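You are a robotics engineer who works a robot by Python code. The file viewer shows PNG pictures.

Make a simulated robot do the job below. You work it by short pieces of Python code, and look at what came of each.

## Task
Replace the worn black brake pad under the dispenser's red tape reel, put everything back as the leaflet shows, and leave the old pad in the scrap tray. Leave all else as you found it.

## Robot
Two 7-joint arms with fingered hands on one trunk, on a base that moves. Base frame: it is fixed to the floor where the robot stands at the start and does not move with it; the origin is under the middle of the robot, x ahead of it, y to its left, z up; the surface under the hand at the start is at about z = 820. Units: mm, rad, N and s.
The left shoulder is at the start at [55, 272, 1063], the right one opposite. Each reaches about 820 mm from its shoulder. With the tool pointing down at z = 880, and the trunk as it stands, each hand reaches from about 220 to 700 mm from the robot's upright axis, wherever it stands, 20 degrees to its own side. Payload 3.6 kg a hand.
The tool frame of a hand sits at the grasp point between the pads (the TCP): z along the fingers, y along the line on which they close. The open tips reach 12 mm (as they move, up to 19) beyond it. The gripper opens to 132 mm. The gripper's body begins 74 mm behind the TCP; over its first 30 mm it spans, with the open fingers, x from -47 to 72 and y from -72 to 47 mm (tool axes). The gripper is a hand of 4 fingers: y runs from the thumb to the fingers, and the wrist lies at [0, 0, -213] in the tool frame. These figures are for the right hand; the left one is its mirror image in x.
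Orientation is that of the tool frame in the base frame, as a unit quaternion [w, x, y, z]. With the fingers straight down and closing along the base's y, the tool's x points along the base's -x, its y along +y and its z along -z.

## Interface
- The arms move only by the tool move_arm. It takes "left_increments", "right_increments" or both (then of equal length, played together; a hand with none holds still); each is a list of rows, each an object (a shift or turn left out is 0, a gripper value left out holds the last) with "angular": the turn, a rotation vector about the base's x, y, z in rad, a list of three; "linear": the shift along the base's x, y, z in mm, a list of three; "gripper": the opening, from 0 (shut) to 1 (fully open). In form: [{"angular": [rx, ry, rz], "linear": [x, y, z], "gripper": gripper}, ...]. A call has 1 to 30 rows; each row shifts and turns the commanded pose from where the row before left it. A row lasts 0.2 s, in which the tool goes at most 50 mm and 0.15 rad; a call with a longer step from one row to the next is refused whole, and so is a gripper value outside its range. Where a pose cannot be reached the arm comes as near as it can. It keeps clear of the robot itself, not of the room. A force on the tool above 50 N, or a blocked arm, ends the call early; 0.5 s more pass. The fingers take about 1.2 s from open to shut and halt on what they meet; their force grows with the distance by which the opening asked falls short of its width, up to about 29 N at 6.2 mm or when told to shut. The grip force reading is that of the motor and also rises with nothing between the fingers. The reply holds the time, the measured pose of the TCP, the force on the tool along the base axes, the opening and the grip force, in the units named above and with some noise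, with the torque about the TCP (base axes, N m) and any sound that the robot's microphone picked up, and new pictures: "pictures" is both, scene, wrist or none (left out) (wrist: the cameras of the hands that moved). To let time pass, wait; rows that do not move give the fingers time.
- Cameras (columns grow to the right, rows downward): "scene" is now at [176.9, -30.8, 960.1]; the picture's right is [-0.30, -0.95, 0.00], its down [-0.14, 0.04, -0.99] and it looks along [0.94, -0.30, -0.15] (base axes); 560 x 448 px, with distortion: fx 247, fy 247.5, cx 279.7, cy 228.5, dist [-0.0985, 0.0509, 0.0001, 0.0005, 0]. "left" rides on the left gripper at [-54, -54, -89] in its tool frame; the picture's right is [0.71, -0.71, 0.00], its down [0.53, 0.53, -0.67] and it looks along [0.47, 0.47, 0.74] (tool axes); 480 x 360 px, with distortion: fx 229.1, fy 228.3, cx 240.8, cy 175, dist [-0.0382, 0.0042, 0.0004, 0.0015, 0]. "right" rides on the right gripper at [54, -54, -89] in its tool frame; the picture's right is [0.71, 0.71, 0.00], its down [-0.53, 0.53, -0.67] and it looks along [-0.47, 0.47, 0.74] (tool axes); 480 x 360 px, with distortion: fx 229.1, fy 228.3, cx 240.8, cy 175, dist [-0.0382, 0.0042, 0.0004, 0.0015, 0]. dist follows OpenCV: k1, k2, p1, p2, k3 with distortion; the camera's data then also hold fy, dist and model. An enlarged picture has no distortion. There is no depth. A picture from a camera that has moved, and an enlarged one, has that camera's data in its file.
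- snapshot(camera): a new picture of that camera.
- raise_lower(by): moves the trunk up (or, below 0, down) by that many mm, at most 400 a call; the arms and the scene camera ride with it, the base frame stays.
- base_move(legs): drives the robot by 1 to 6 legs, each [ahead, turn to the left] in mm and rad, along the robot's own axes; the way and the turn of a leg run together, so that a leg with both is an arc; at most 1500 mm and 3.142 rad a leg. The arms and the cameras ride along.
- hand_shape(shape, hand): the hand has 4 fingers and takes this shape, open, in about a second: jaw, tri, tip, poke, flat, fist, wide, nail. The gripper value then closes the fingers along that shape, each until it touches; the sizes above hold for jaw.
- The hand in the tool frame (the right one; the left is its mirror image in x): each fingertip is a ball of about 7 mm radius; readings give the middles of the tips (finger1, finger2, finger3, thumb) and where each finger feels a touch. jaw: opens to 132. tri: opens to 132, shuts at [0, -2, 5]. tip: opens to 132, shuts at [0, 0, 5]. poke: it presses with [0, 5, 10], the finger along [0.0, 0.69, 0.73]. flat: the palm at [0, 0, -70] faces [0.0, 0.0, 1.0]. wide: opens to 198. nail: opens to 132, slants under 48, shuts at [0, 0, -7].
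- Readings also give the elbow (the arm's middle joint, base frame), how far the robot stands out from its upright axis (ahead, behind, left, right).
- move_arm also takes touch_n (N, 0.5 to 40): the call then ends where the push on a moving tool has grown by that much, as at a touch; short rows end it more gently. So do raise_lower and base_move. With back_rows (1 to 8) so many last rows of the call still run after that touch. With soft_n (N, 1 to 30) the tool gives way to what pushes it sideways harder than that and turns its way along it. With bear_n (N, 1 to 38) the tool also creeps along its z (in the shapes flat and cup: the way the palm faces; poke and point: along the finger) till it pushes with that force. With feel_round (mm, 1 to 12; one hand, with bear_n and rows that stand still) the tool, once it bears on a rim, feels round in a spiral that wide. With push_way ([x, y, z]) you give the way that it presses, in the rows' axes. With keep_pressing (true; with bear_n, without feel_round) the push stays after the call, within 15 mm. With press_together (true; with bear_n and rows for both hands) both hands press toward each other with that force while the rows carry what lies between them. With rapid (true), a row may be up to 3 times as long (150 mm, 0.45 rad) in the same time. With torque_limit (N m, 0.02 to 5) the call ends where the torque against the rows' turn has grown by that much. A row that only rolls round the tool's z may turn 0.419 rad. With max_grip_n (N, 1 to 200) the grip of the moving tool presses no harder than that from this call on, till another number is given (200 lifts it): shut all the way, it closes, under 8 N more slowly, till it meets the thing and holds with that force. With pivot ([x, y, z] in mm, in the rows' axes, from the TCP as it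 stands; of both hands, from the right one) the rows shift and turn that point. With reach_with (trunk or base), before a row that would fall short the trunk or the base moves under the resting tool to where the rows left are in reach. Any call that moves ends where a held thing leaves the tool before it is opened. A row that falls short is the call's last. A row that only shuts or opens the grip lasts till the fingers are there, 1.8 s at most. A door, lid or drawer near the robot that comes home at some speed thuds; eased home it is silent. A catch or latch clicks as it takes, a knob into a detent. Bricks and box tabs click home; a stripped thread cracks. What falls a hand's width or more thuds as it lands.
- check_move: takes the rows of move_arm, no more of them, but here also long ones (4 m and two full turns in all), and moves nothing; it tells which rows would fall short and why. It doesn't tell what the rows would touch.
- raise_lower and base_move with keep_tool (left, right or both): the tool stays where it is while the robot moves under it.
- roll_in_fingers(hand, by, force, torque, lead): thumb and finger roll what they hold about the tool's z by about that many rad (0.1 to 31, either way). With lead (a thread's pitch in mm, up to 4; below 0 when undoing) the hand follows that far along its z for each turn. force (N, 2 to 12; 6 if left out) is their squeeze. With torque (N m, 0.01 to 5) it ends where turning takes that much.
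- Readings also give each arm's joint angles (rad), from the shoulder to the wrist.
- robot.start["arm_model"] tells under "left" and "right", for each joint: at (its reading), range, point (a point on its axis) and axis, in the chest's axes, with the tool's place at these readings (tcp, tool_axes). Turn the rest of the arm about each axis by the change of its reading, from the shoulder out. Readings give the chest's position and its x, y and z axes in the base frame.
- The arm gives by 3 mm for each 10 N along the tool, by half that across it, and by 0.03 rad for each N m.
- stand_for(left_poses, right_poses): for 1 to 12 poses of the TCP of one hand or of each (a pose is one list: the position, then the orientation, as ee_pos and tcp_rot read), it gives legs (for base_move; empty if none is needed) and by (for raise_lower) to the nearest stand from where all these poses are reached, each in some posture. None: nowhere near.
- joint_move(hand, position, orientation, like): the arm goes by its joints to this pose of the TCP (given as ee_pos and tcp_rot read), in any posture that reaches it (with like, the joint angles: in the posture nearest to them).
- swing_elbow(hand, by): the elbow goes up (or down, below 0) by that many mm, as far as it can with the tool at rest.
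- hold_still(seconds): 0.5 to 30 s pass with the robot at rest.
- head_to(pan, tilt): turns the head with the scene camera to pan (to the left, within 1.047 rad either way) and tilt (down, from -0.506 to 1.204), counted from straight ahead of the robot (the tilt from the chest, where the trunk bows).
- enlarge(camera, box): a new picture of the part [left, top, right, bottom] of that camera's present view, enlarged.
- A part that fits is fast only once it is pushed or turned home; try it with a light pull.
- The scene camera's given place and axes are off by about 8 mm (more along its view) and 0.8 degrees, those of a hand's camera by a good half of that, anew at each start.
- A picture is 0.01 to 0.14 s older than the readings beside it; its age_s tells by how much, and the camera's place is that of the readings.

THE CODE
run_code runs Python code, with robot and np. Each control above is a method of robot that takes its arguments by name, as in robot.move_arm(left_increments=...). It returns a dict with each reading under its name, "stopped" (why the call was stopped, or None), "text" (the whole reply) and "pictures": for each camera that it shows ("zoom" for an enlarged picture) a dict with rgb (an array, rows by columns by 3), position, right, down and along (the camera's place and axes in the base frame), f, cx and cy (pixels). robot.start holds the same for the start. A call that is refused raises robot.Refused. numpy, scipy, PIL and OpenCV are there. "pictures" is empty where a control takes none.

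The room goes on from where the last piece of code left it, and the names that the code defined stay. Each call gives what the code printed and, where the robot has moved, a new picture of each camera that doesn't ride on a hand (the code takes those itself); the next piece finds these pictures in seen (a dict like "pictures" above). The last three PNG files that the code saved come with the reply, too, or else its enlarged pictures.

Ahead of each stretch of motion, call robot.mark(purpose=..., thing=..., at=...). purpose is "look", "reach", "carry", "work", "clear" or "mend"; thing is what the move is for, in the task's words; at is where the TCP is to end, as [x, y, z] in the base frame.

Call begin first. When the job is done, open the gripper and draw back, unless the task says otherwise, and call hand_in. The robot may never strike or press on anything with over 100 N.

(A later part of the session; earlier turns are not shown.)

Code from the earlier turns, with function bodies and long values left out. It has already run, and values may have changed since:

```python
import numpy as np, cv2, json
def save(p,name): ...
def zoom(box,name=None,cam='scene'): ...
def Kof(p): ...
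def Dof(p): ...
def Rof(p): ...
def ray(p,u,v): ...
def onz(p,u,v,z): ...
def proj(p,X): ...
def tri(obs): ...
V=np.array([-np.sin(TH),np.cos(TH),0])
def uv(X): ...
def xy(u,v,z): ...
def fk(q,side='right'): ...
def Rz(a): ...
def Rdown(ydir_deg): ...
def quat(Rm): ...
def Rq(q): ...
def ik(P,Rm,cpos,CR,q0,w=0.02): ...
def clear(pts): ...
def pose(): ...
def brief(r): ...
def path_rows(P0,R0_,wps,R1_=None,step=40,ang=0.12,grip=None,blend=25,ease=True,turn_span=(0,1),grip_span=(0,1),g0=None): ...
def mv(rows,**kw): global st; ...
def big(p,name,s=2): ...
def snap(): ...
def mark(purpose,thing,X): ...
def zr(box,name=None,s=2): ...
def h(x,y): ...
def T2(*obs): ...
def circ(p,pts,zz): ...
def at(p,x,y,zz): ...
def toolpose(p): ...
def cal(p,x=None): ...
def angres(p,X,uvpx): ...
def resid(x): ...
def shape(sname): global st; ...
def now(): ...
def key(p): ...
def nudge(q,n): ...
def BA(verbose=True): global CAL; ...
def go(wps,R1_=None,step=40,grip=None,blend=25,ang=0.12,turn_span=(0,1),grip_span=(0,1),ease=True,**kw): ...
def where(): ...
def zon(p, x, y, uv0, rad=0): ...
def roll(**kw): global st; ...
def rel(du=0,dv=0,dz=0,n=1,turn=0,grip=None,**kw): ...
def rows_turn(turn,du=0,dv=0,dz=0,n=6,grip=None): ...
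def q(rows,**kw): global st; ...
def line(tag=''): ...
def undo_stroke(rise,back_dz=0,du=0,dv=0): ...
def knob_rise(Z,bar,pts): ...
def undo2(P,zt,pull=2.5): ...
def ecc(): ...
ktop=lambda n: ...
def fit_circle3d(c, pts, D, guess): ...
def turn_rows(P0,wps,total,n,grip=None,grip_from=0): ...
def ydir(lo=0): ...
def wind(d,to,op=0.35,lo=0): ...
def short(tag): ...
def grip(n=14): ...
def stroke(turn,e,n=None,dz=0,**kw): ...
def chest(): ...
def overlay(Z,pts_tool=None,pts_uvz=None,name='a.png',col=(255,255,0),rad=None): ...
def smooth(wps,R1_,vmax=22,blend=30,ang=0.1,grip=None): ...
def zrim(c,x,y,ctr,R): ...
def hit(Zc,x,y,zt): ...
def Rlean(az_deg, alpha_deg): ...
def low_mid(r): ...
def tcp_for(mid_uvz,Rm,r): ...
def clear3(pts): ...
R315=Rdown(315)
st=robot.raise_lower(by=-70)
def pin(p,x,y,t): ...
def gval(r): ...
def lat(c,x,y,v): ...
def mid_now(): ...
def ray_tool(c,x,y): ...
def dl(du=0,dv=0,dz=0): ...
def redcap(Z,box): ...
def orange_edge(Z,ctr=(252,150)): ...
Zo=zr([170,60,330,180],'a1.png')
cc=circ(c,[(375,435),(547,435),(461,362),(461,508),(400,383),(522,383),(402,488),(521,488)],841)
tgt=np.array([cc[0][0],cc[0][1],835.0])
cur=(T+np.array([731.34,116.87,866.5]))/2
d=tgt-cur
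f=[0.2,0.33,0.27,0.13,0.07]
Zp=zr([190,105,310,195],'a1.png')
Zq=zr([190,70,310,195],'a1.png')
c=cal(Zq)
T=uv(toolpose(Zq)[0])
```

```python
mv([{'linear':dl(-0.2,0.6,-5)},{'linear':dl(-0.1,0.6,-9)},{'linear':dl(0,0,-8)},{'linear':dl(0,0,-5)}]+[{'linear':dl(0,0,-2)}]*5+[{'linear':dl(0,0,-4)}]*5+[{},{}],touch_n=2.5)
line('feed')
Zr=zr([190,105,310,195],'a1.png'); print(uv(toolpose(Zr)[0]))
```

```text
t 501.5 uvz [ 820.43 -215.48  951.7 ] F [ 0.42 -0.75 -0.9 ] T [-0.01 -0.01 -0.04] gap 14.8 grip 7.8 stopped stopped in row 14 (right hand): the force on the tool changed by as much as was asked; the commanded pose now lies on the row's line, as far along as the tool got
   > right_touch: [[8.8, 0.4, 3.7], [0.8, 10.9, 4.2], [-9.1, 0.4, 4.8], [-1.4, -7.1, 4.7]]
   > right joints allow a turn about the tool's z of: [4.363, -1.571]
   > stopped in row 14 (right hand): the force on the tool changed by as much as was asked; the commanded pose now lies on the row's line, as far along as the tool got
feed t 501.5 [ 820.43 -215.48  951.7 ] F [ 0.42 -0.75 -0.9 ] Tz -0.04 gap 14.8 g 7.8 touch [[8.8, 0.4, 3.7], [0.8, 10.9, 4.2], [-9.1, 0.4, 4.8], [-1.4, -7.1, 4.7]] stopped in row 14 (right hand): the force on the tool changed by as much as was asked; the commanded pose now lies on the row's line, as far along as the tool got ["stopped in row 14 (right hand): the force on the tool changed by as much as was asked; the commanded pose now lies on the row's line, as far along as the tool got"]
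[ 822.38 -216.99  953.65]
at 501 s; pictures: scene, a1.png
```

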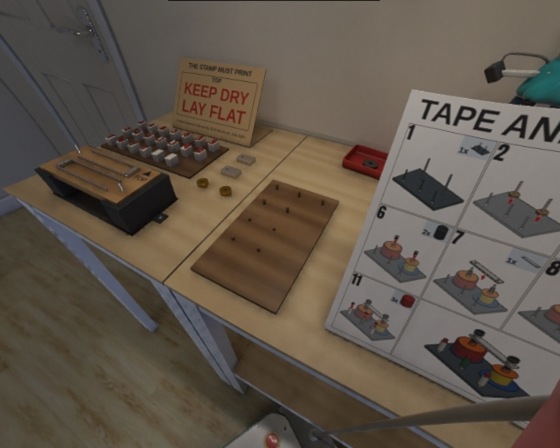

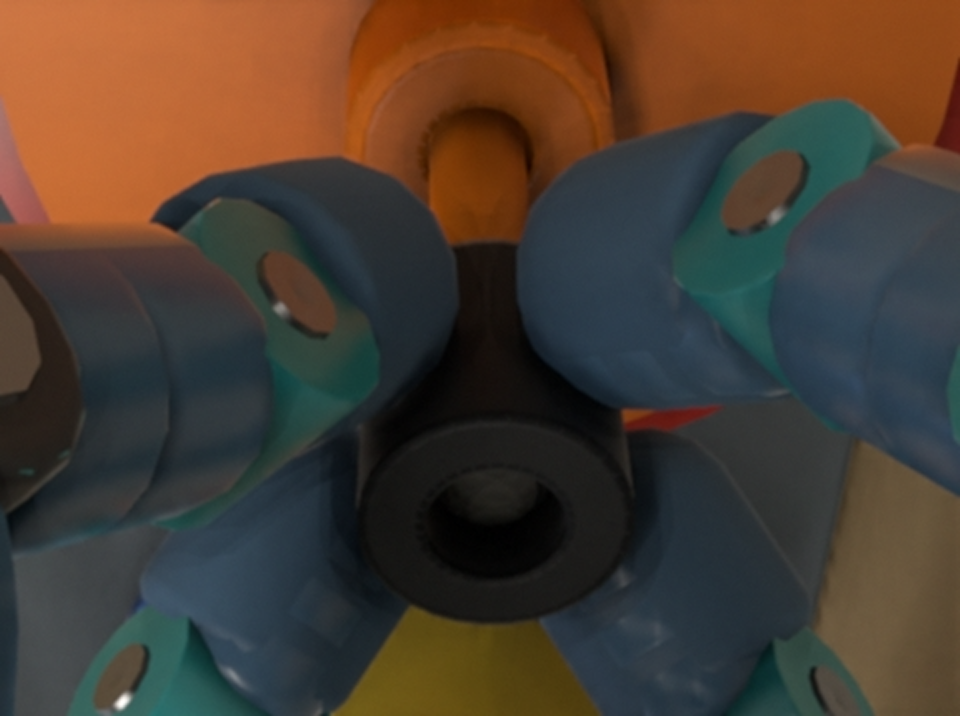

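```python
mv([{'linear':dl(0,-0.6,-4)}]+[{'linear':dl(0,0,-5)}]*3+[{'linear':dl(0,0,-2)}]*2+[{'linear':dl(0,0,-1)}]*5,touch_n=3.5)
line('seat')
Zs=zr([170,90,330,230],'a1.png'); print(uv(toolpose(Zs)[0]))
```

```text
t 504.2 uvz [ 821.81 -217.19  924.4 ] F [-2.22  1.28  1.4 ] T [-0.    0.02  0.  ] gap 14.3 grip 7.3 stopped None
   > right_touch: [[9.2, 0.1, 5.5], [0.9, 10.1, 4.1], [-8.6, 0.8, 4.6], [-0.8, -7.0, 5.6]]
   > right joints allow a turn about the tool's z of: [4.363, -1.571]
seat t 504.2 [ 821.81 -217.19  924.4 ] F [-2.22  1.28  1.4 ] Tz 0.0 gap 14.3 g 7.3 touch [[9.2, 0.1, 5.5], [0.9, 10.1, 4.1], [-8.6, 0.8, 4.6], [-0.8, -7.0, 5.6]] None []
[ 820.57 -217.57  924.37]
at 504 s; pictures: scene, a1.png
```

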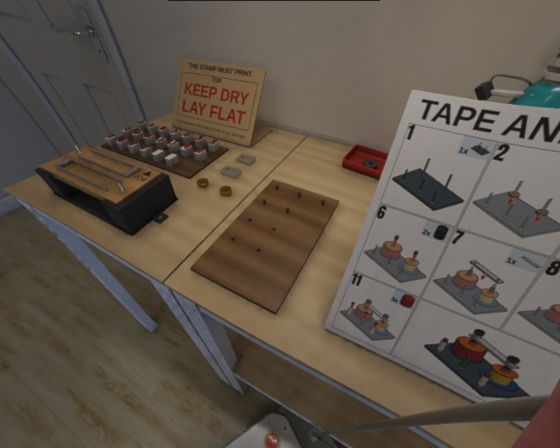

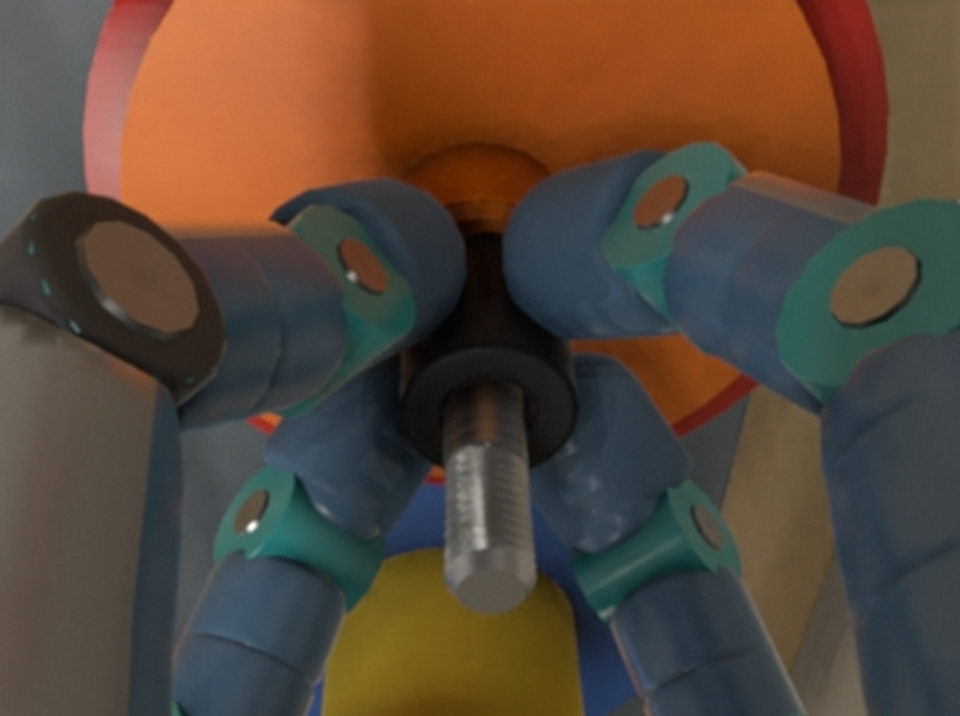

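```python
def yaw_rows(wps,deg,n,span=(0,1),grip=None,gspan=(0,1),P0=None,g0=None):
    """positions along a smoothed polyline (uvz) in n rows, with a turn about the vertical by deg"""
    P0=np.array(now()[0]) if P0 is None else P0
    pts=np.array([P0]+[np.array(xy(*w)) for w in wps])
    s=np.r_[0,np.cumsum(np.linalg.norm(np.diff(pts,axis=0),axis=1))]
    ss=np.linspace(0,s[-1],400); D=np.stack([np.interp(ss,s,pts[:,k]) for k in range(3)],1)
    w=max(1,int(18/s[-1]*400)); pad=np.r_[2*D[0]-D[w:0:-1],D,2*D[-1]-D[-2:-w-2:-1]]
    D=np.stack([np.convolve(pad[:,k],np.ones(2*w+1)/(2*w+1),'valid') for k in range(3)],1)
    sp=np.ones(n); sp[0]=0.6; sp[-1]=0.5; sp[-2]=0.85; f=np.r_[0,np.cumsum(sp)]/sp.sum()
    Q=np.stack([np.interp(f,np.linspace(0,1,400),D[:,k]) for k in range(3)],1)
    t=np.clip((np.arange(n+1)/n-span[0])/(span[1]-span[0]),0,1)*np.radians(deg)
    g=np.clip((np.arange(n+1)/n-gspan[0])/(gspan[1]-gspan[0]),0,1)
    if g0 is None: g0=min(1,st['right_finger_gap']/132)
    rows=[]
    for i in range(n):
        r_={'linear':[float(a) for a in Q[i+1]-Q[i]],'angular':[0,0,float(t[i+1]-t[i])]}
        if grip is not None and g[i+1]>0: r_['gripper']=float(np.clip(g0+(grip-g0)*g[i+1],0,1))
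        rows.append(r_)
    return rows
mark('clear','black spacer',[821,-217,985])
mv([{'gripper':gval(30)},{'linear':[0,0,8]},{'linear':[0,0,22]},{'linear':[0,0,26]}],max_grip_n=10)
line('up'); print(ydir(200))
Zt=zr([170,40,330,210],'a1.png')
```

```text
t 506.5 uvz [ 820.08 -215.84  981.4 ] F [-0.56 -0.29  0.4 ] T [ 0.01  0.02 -0.03] gap 46.3 grip 0.1 stopped None
   > right joints allow a turn about the tool's z of: [4.363, -1.571]
up t 506.5 [ 820.08 -215.84  981.4 ] F [-0.56 -0.29  0.4 ] Tz -0.03 gap 46.3 g 0.1 touch None None []
315.2394780391179
at 506 s; pictures: scene, a1.png
```

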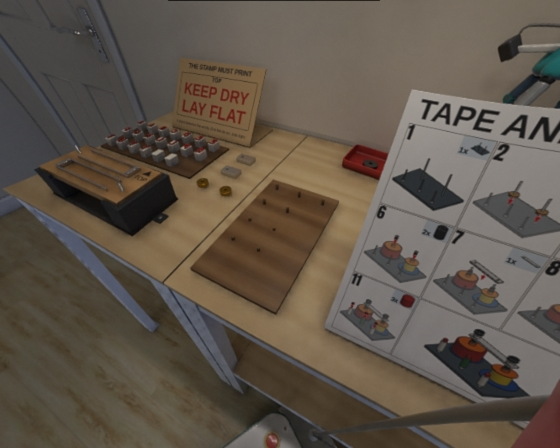

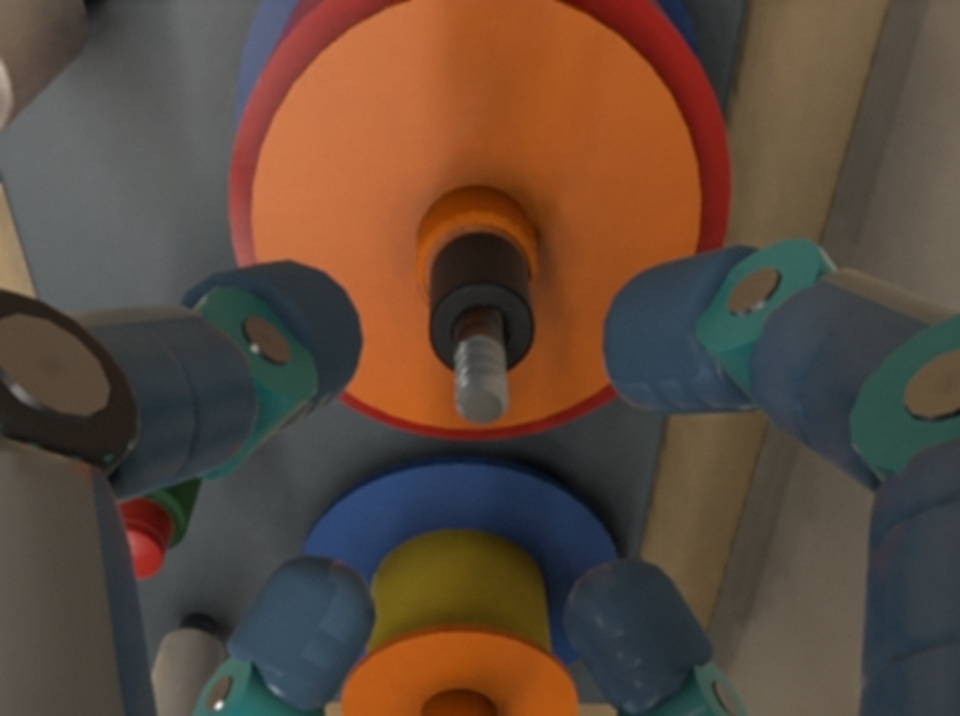

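```python
c=cal(Zt)
print('tip',at(c,482,402,956))
for zz in (930,932): print(zz,circ(c,[(429,327),(535,327),(482,283),(445,296),(520,297),(447,358),(518,358)],zz))
rows=yaw_rows([[740,-245,980],[662,-276,945],[659,-276.4,885]],135.2-315.2,23,span=(0,0.96),grip=0.5,gspan=(0.3,0.8))
print(max(abs(r_['angular'][2]) for r_ in rows))
r=robot.check_move(right_increments=rows); print(r['text'])
P=now()[0].copy(); y=315.2
for r_ in rows:
    P=P+np.array(r_['linear']); y+=np.degrees(r_['angular'][2]); U=uv(P); az=np.radians(y+135)
    print(np.round(U),round(y),'cam u',round(U[0]+106*np.cos(az)))
```

```text
tip [ 822.77 -218.24  956.  ]
930 (array([ 823.62, -220.12]), np.float64(17.1), 0.31)
932 (array([ 823.52, -219.06]), np.float64(16.9), 0.31)
0.14228227597779908
every row is in reach
right fingertips at the last pose, as now bent (base frame): [[586.0, -389.0, 879.0], [592.0, -349.0, 878.0], [634.0, -354.0, 879.0], [627.0, -395.0, 879.0]]
[ 815. -219.  982.] 307 cam u 830
[1660495.    -223.     982.] 299 cam u 1660524
[ 1.25e+09 -2.26e+02  9.81e+02] 291 cam u 1248904214
[ 9.25e+11 -2.30e+02  9.81e+02] 283 cam u 925274855274
[ 6.76e+14 -2.33e+02  9.81e+02] 274 cam u 675668816396304
[ 4.86e+17 -2.37e+02  9.81e+02] 266 cam u 486213332575386880
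[ 3.45e+20 -2.40e+02  9.80e+02] 258 cam u 344717185117979213824
[ 2.41e+23 -2.44e+02  9.79e+02] 250 cam u 240809927675682714812416
[ 1.66e+26 -2.47e+02  9.77e+02] 242 cam u 165782038185506330506166272
[ 1.12e+29 -2.51e+02  9.73e+02] 234 cam u 112495005317213644509098803200
[ 7.52e+31 -2.55e+02  9.69e+02] 226 cam u 75243102063931663358271573458944
[ 4.96e+34 -2.58e+02  9.65e+02] 217 cam u 49595975001943958684149749622243328
[ 3.22e+37 -2.62e+02  9.61e+02] 209 cam u 32209065566846305572665231200141443072
[ 2.06e+40 -2.66e+02  9.57e+02] 201 cam u 20604619130911297749833115403847508951040
[ 1.30e+43 -2.69e+02  9.52e+02] 193 cam u 12980926037084809913355727990698771222626304
[ 8.07e+45 -2.73e+02  9.47e+02] 185 cam u 8065955087017513821208243407814976862511169536
[ 4.96e+48 -2.75e+02  9.41e+02] 177 cam u 4964226935558361019930014042498430249824117850112
[ 3.04e+51 -2.76e+02  9.32e+02] 168 cam u 3039453459378170407030003050627966990668070236717056
[ 1.86e+54 -2.76e+02  9.21e+02] 160 cam u 1858417385478086389211015363164767019516394383595274240
[ 1.14e+57 -2.76e+02  9.10e+02] 152 cam u 1135283797584860666022479314474916086326085698469912117248
[ 6.93e+59 -2.76e+02  9.00e+02] 144 cam u 692912975184594694592838023935326211662120973509635147300864
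[ 4.23e+62 -2.76e+02  8.90e+02] 136 cam u 422594450291985074542644876640983709691914489601023896019009536
[ 2.58e+65 -2.76e+02  8.85e+02] 135 cam u 257617372087997712272742499178087547395971277092422441702803898368
at 506 s; pictures: scene
```

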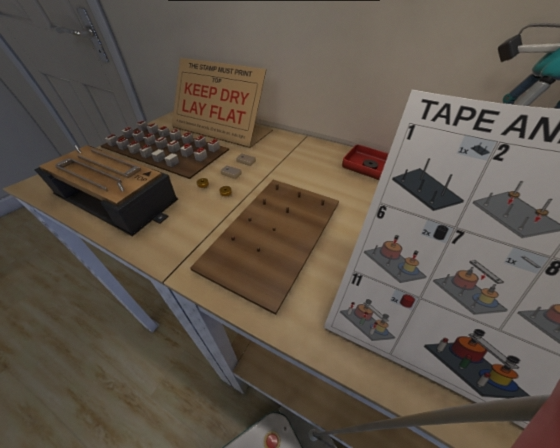

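```python
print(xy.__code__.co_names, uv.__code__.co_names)
print(V)
V_=np.array(V,float)
U=np.array([V_[1],-V_[0]]+([0.0] if len(V_)==3 else []))
print(U, xy(587,105,835), uv([778.5,-348.7,861.8]))
used=set()
for n_ in ['snap','zr','big','cal','toolpose','now','where','at','circ','T2','lat','fit_circle3d','overlay','proj','mark','mv','q','line','short','rel','rows_turn','path_rows','go','smooth','shape','Rdown','Rlean','tcp_for','mid_now','gval','ydir','ecc','wind','grip','stroke','ik','fk','chest','clear3','zon','zrim','h']:
    for g_ in globals()[n_].__code__.co_names:
        if g_ in globals() and not callable(globals()[g_]): used.add(g_)
print(used)
def show_rows(rows,y0):
    Pp=now()[0].copy(); yy=y0
    for r_ in rows:
        Pp=Pp+np.array(r_.get('linear',[0,0,0])); yy+=np.degrees(r_.get('angular',[0,0,0])[2]); W=uv(Pp); a_=np.radians(yy+135)
        print(np.round(W),round(yy),'cam',round(W[0]+106*np.cos(a_)),round(W[1]+106*np.sin(a_)))
show_rows(rows,315.2)
```

```text
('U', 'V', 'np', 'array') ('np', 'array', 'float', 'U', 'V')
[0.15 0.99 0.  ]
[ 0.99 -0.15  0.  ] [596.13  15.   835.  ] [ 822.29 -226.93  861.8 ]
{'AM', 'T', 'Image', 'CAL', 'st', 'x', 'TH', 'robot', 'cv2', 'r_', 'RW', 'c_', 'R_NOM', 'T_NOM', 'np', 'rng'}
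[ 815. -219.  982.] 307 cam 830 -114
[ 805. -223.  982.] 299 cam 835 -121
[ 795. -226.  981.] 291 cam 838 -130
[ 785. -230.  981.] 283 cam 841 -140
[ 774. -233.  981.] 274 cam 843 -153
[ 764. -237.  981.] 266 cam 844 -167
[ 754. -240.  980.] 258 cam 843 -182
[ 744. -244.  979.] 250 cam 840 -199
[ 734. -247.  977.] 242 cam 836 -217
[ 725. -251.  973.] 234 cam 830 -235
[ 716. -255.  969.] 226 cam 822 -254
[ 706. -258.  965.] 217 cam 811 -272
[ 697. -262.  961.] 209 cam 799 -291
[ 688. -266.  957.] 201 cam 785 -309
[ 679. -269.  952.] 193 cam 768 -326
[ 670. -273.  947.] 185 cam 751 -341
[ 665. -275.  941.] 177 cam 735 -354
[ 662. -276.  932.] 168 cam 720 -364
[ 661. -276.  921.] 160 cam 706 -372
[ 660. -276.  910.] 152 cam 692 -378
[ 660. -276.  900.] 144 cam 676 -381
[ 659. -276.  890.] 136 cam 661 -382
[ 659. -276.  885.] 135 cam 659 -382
at 506 s; pictures: none, as the robot has not moved
```

```python
mark('reach','bar',[659,-276.4,833])
mv(rows)
line('hover bar'); print(st['right_elbow'], ydir(0))
Zu=zr([0,0,480,360],'a0.png'); print(uv(toolpose(Zu)[0]))
Zu2=zr([200,0,300,70],'a1.png')
Zu3=zr([205,180,295,250],'a2.png')
```

```text
t 511.5 uvz [ 659.56 -276.82  884.4 ] F [1.   0.05 0.5 ] T [-0.02 -0.    0.01] gap 65.8 grip 0.2 stopped None
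   > right joints allow a turn about the tool's z of: [0.349, -5.585]
hover bar t 511.5 [ 659.56 -276.82  884.4 ] F [1.   0.05 0.5 ] Tz 0.01 gap 65.8 g 0.2 touch None None []
[591.3, -489.0, 1362.9] 135.06908020374772
[ 659.45 -277.16  883.28]
at 511 s; pictures: scene, a0.png, a1.png, a2.png
```

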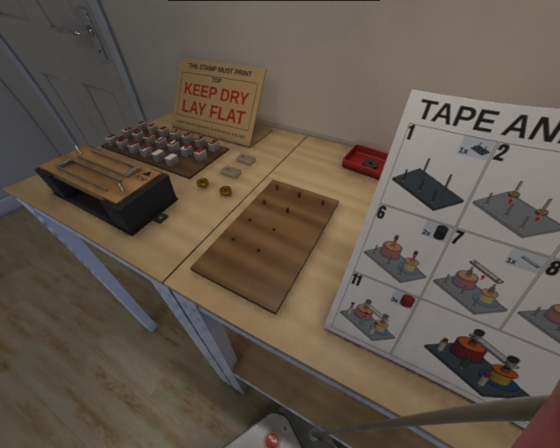

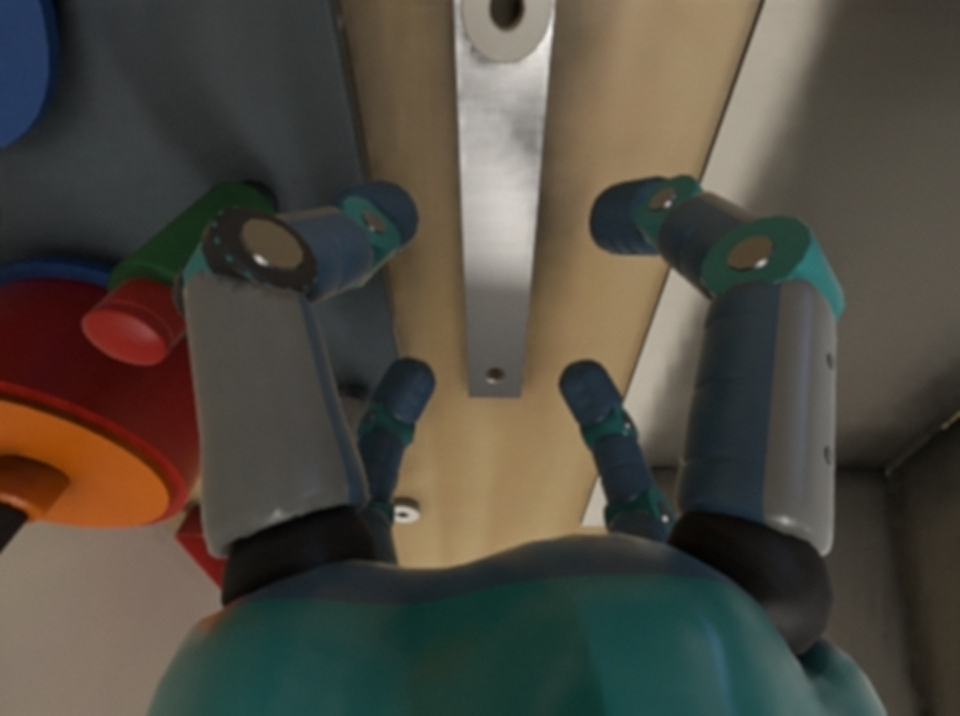

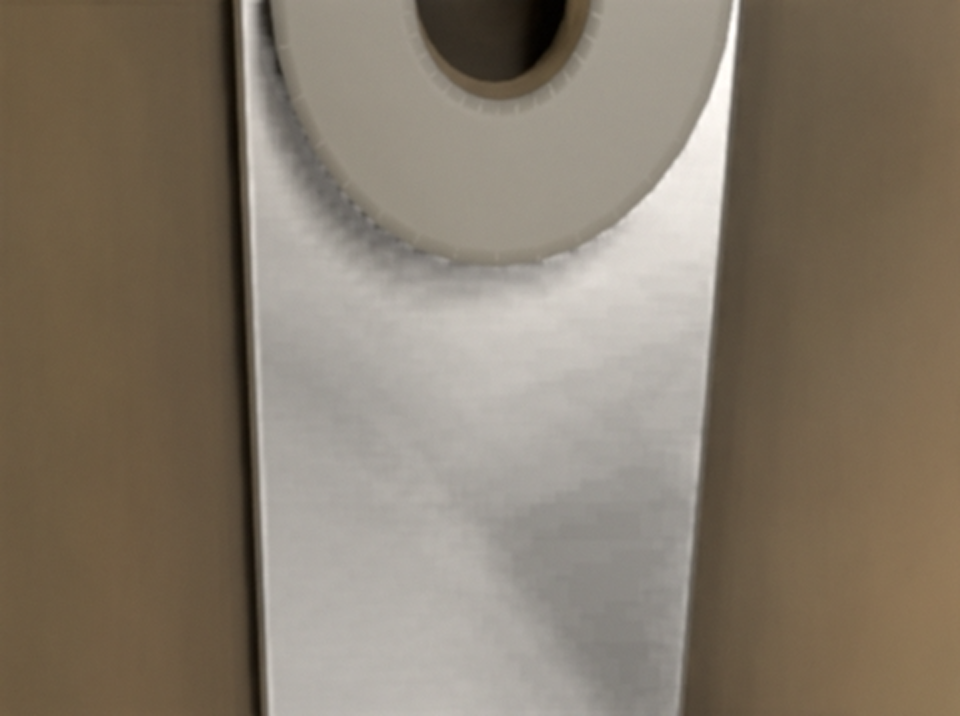

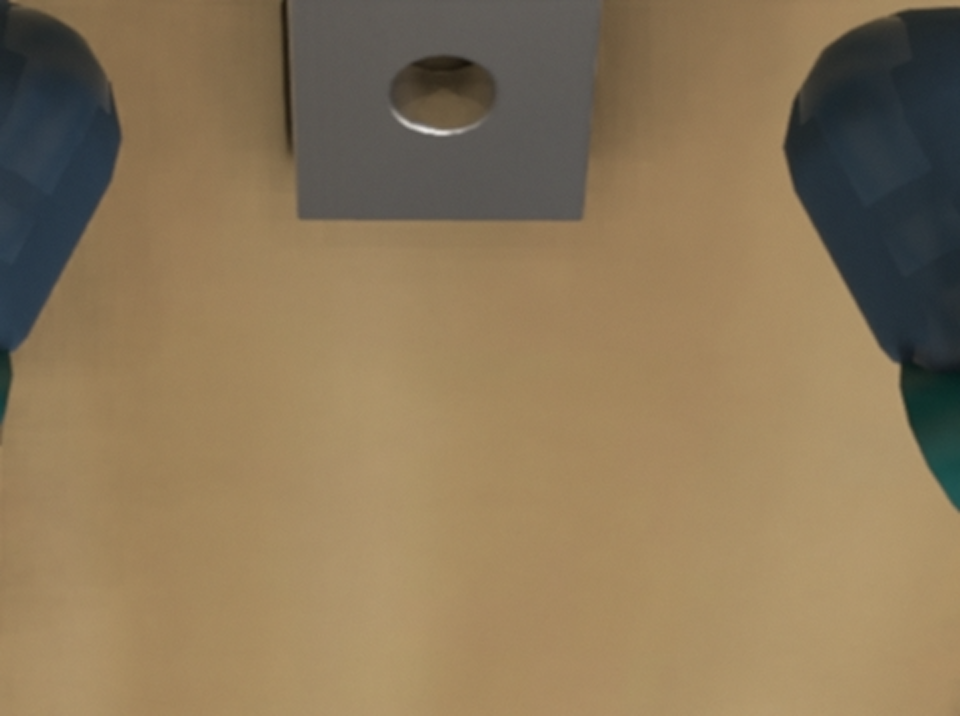

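```python
c2=cal(Zu2); c3=cal(Zu3)
for zb in (828,830):
    L1,R1_,L2,R2_=at(c2,243,10,zb),at(c2,740,10,zb),at(c2,268,710,zb),at(c2,686,710,zb)
    L3,R3_=at(c3,298,218,zb),at(c3,584,218,zb)
    print(zb,(L1+R1_)/2,np.linalg.norm(L1-R1_),(L2+R2_)/2,(L3+R3_)/2,np.linalg.norm(L3-R3_),'far hole',at(c3,443,94,zb))
    print('  washer',circ(c2,[(272,2),(730,8),(498,265),(330,175),(660,185),(400,241),(590,243),(292,100),(708,105)],zb+6.3))
    print('  washer hole',circ(c2,[(416,2),(590,8),(499,98),(440,68),(560,72),(470,92),(530,92)],zb+6.3),'inner',circ(c2,[(418,2),(566,5),(492,81),(440,58),(545,57)],zb))
```

```text
828 [ 659.3  -341.81  828.  ] 27.394177312464052 [ 658.91 -305.12  828.  ] [ 658.36 -181.28  828.  ] 27.768739779483443 far hole [ 658.55 -198.45  828.  ]
  washer (array([ 658.92, -342.93]), np.float64(24.3), 0.07)
  washer hole (array([ 658.89, -343.11]), np.float64(9.3), 0.03) inner (array([ 659.25, -342.74]), np.float64(8.3), 0.06)
830 [ 659.36 -341.94  830.  ] 27.029480753582938 [ 658.98 -305.74  830.  ] [ 658.44 -183.55  830.  ] 27.399056699516088 far hole [ 658.63 -200.5   830.  ]
  washer (array([ 659.  , -343.05]), np.float64(23.9), 0.07)
  washer hole (array([ 658.96, -343.23]), np.float64(9.2), 0.03) inner (array([ 659.31, -342.86]), np.float64(8.2), 0.06)
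at 511 s; pictures: none, as the robot has not moved
```

```python
cur=np.array([659.5,-277.0,883.8]); d_=np.array([659.0,-280.0,838])-cur
mv([{'linear':dl(*(d_*k)),'angular':[0,0,np.radians(0.25)*k],'gripper':0.44} for k in [0.15,0.3,0.3,0.17,0.08]])
mv([{'linear':[0,0,-1.5]}]*2+[{'linear':[0,0,-1]}]*6,touch_n=4)
line('touch'); print(st['right_fingertips'])
Zv=zr([0,0,480,360],'a0.png'); print(uv(toolpose(Zv)[0]))
```

```text
t 512.9 uvz [ 657.69 -280.44  838.2 ] F [-0.35 -0.36 -0.4 ] T [ 0.01  0.01 -0.05] gap 57.8 grip 0.0 stopped None
   > right joints allow a turn about the tool's z of: [0.349, -6.283]
t 514.7 uvz [ 658.4 -277.2  832.7] F [-1.16  0.33  1.8 ] T [-0.08  0.06  0.02] gap 58.0 grip 0.1 stopped stopped in row 6 (right hand): the force on the tool changed by as much as was asked; the commanded pose now lies on the row's line, as far along as the tool got
   > right_touch: [[36.5, 1.2, 13.3], [-0.3, 34.8, 12.8], -, -]
   > right joints allow a turn about the tool's z of: [0.349, -6.283]
   > stopped in row 6 (right hand): the force on the tool changed by as much as was asked; the commanded pose now lies on the row's line, as far along as the tool got
touch t 514.7 [ 658.4 -277.2  832.7] F [-1.16  0.33  1.8 ] Tz 0.02 gap 58.0 g 0.1 touch [[36.5, 1.2, 13.3], [-0.3, 34.8, 12.8], None, None] stopped in row 6 (right hand): the force on the tool changed by as much as was asked; the commanded pose now lies on the row's line, as far along as the tool got ["stopped in row 6 (right hand): the force on the tool changed by as much as was asked; the commanded pose now lies on the row's line, as far along as the tool got"]
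[[36.4, -0.4, 5.9], [-0.3, 35.5, 5.2], [-35.6, 0.1, 4.9], [0.1, -36.4, 5.2]]
[ 658.48 -279.47  832.79]
at 515 s; pictures: scene, a0.png
```

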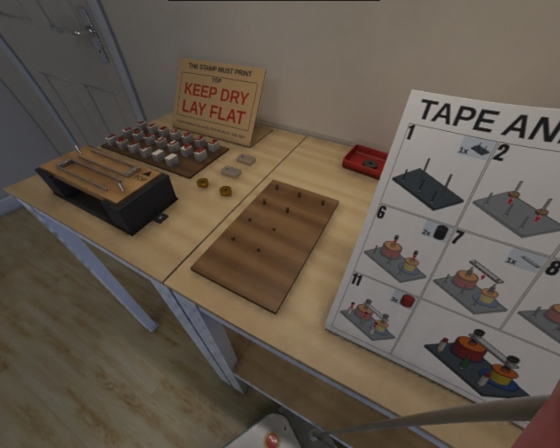

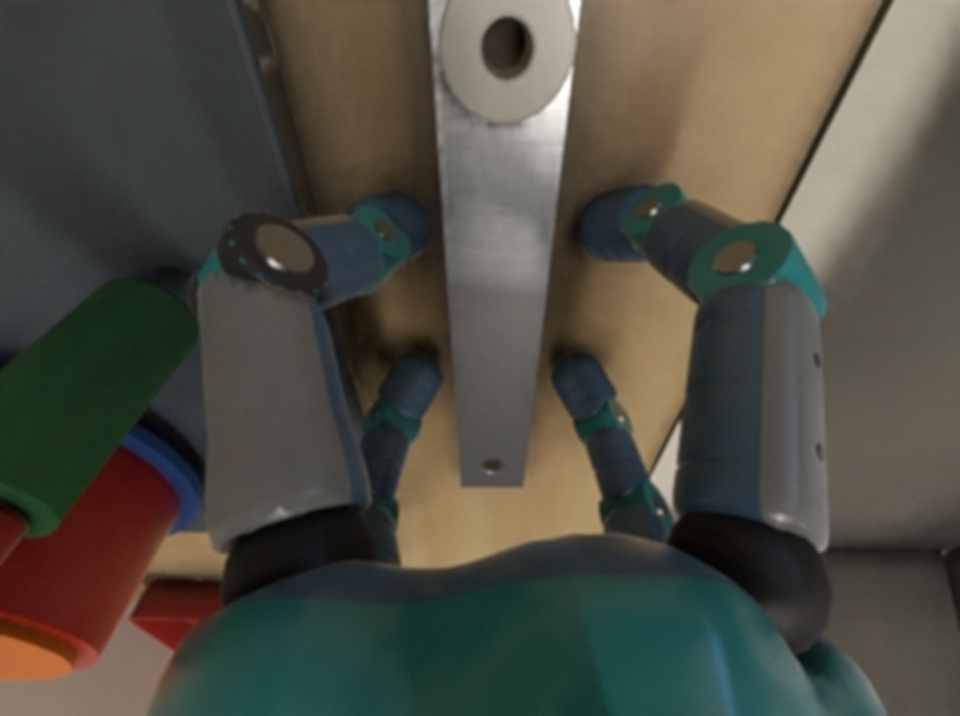

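```python
mv([{'linear':[0,0,-1.0]},{'linear':[0,0,-1.0]},{'gripper':0.0},{},{},{},{}],max_grip_n=8)
line('closed'); print(st['right_fingertips'], st['right_touch'])
Pp,Rp=now()
print([np.round(uv(Pp+Rp@np.array(t)),1) for t in st['right_fingertips']])
Zw=zr([0,0,480,360],'a0.png'); print(uv(toolpose(Zw)[0]))
```

```text
t 517.0 uvz [ 659.26 -278.18  831.6 ] F [0.43 0.47 3.2 ] T [0.05 0.01 0.01] gap 41.7 grip 7.9 stopped None
   > left_mean force: [-0.06, 0.09, 0.01]
   > right_mean force: [-0.06, 0.32, 3.97]
   > right_touch: [[24.3, -2.8, 4.8], [-3.2, 24.2, 4.8], [-22.4, 3.1, 5.8], [2.9, -21.3, 4.7]]
   > right joints allow a turn about the tool's z of: [0.349, -6.283]
closed t 517.0 [ 659.26 -278.18  831.6 ] F [-0.11  0.31  3.97] Tz 0.01 gap 41.7 g 7.9 touch [[24.3, -2.8, 4.8], [-3.2, 24.2, 4.8], [-22.4, 3.1, 5.8], [2.9, -21.3, 4.7]] None []
[[26.4, 0.2, 3.7], [0.0, 26.2, 3.6], [-25.0, 0.3, 4.2], [0.0, -24.6, 5.0]] [[24.3, -2.8, 4.8], [-3.2, 24.2, 4.8], [-22.4, 3.1, 5.8], [2.9, -21.3, 4.7]]
[array([ 639.7, -295.2,  827.3]), array([ 639.8, -258.1,  827.5]), array([ 675.8, -258.6,  827. ]), array([ 675.9, -293.9,  826.1])]
[ 658.4  -276.59  831.1 ]
at 517 s; pictures: scene, a0.png
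```

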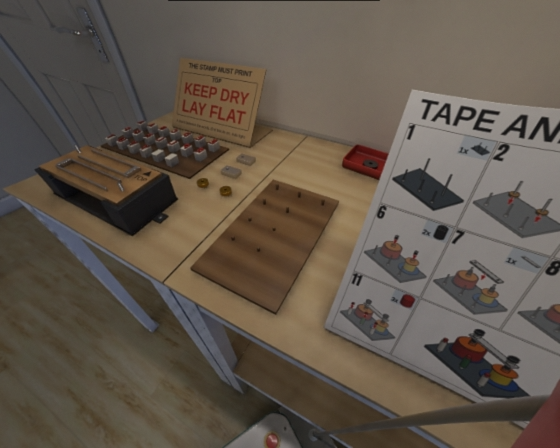

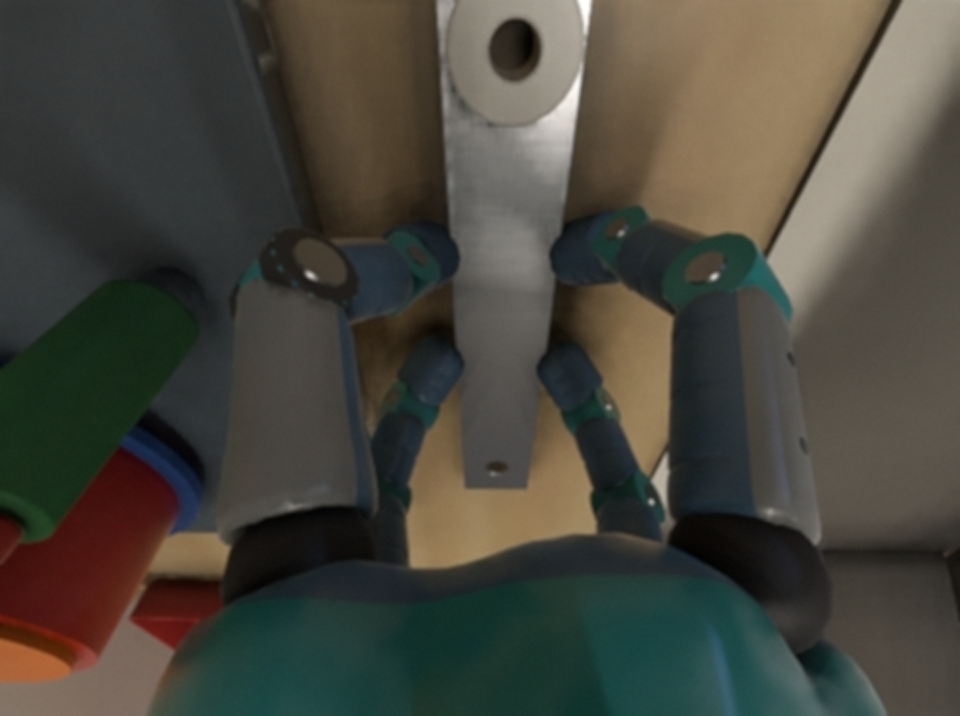

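```python
Zw2=zr([215,0,300,70],'a1.png'); Zw3=zr([205,200,295,268],'a2.png')
mark('carry','bar',[822,-297,939])
mv([{'linear':[0,0,d]} for d in [1,1.5,2,2.5,3,4,4,3]])
line('lift'); print(st['right_fingertips'], st['right_touch'])
Zx=zr([0,0,480,360],'a0.png'); print(uv(toolpose(Zx)[0]))
```

```text
t 519.1 uvz [ 659.7  -277.71  851.8 ] F [ 0.13 -0.18 -0.9 ] T [-0.03  0.02  0.01] gap 41.4 grip 8.8 stopped None
   > right_touch: [[24.2, -3.3, 3.7], [-2.7, 24.3, 4.1], [-21.3, 3.4, 4.0], [3.3, -22.9, 5.3]]
   > right joints allow a turn about the tool's z of: [0.349, -6.109]
lift t 519.1 [ 659.7  -277.71  851.8 ] F [ 0.13 -0.18 -0.9 ] Tz 0.01 gap 41.4 g 8.8 touch [[24.2, -3.3, 3.7], [-2.7, 24.3, 4.1], [-21.3, 3.4, 4.0], [3.3, -22.9, 5.3]] None []
[[26.4, 0.2, 3.7], [0.0, 26.2, 3.6], [-25.0, 0.3, 4.2], [0.0, -24.6, 5.0]] [[24.2, -3.3, 3.7], [-2.7, 24.3, 4.1], [-21.3, 3.4, 4.0], [3.3, -22.9, 5.3]]
[ 658.26 -278.3   851.09]
at 519 s; pictures: scene, a1.png, a2.png, a0.png
```

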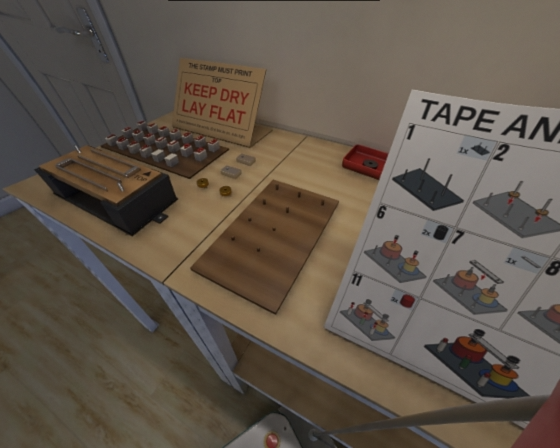

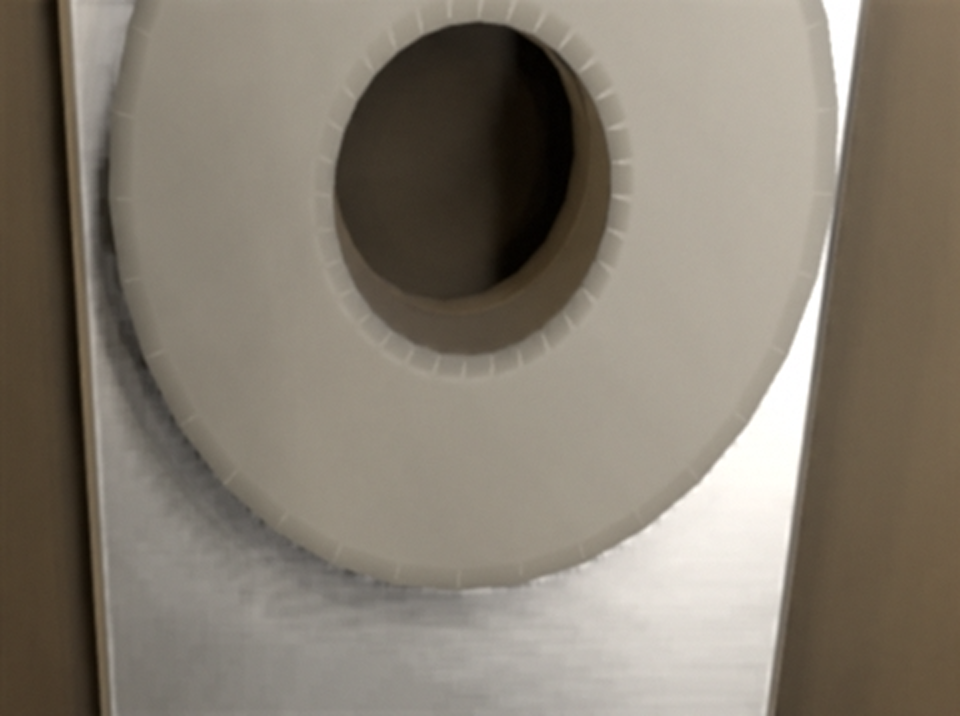

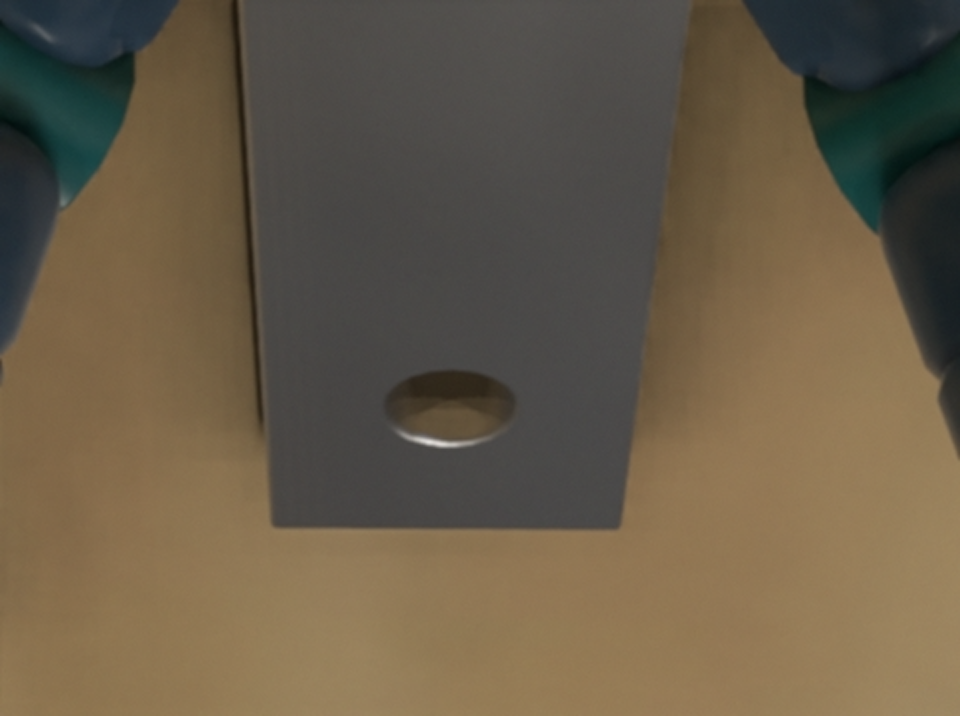

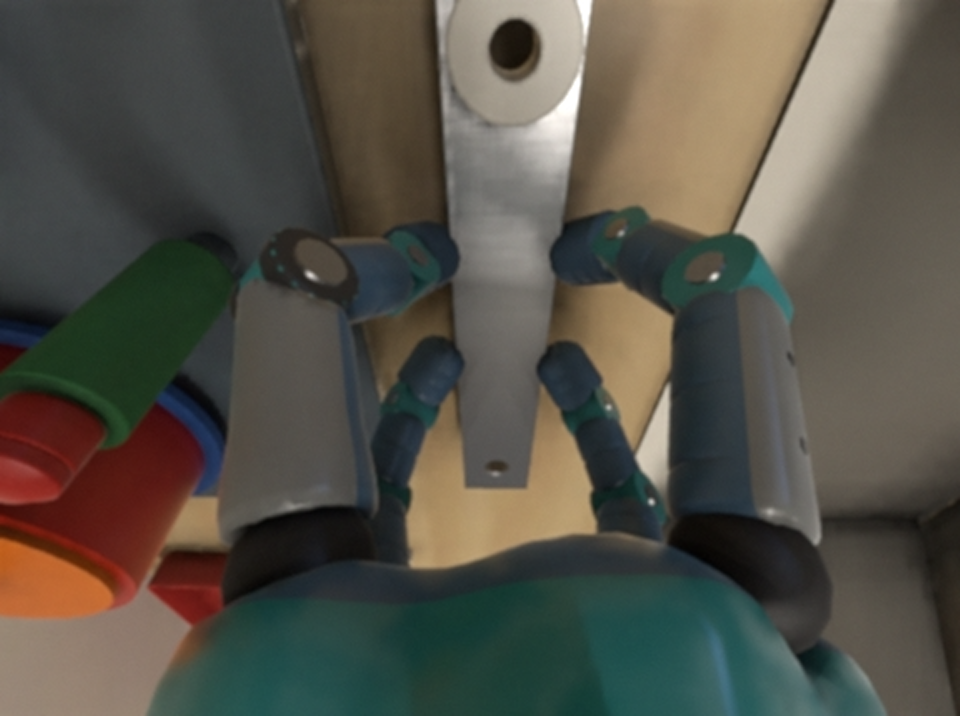

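```python
Tw=uv(toolpose(Zw2)[0]); c2=cal(Zw2); c3=cal(Zw3)
for zb in (828,829,830):
    wh=circ(c2,[(335,190),(611,185),(478,22),(468,354),(372,72),(578,72),(372,305),(570,303)],zb+6.3)
    print(zb,'washer hole',wh[0]-Tw[:2],wh[1],'far',at(c3,450,408,zb)-Tw,'w near',np.linalg.norm(at(c2,80,180,zb)-at(c2,838,185,zb)),'mid near',(at(c2,80,180,zb)+at(c2,838,185,zb))/2-Tw,'w far',np.linalg.norm(at(c3,272,527,zb)-at(c3,621,528,zb)))
rows=smooth([[659.5,-278,930],[720,-285,985],[822.5,-296,992],[822.5,-296,984]],Rdown(135.2),vmax=20,blend=30)
print(len(rows))
mv(rows+[{}])
line('over posts'); print(ydir(0))
Zy=zr([0,0,480,360],'a0.png'); print(uv(toolpose(Zy)[0]))
Zy2=zr([215,0,300,70],'a1.png'); Zy3=zr([205,190,295,258],'a2.png')
```

```text
828 washer hole [ -0.14 -63.32] 9.4 far [-1.11 81.14 -3.1 ] w near 27.384911092893976 mid near [  0.02 -62.83  -3.1 ] w far 27.703252999695525
829 washer hole [ -0.09 -63.45] 9.3 far [-1.05 79.54 -2.1 ] w near 27.10443416697182 mid near [  0.07 -62.96  -2.1 ] w far 27.419515608215928
830 washer hole [ -0.03 -63.57] 9.2 far [-0.98 77.94 -1.1 ] w near 26.823957241049442 mid near [  0.12 -63.09  -1.1 ] w far 27.135778216736217
18
t 523.4 uvz [ 822.88 -294.92  984.8 ] F [ 0.58  0.19 -0.7 ] T [0.02 0.   0.01] gap 41.1 grip 8.4 stopped None
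   > right_touch: [[24.3, -3.3, 4.0], [-3.4, 24.4, 4.3], [-21.8, 2.8, 4.6], [2.9, -22.0, 4.6]]
   > right joints allow a turn about the tool's z of: [1.571, -4.363]
over posts t 523.4 [ 822.88 -294.92  984.8 ] F [ 0.58  0.19 -0.7 ] Tz 0.01 gap 41.1 g 8.4 touch [[24.3, -3.3, 4.0], [-3.4, 24.4, 4.3], [-21.8, 2.8, 4.6], [2.9, -22.0, 4.6]] None []
135.14852667417873
[ 823.32 -296.4   982.64]
at 523 s; pictures: scene, a0.png, a1.png, a2.png
```

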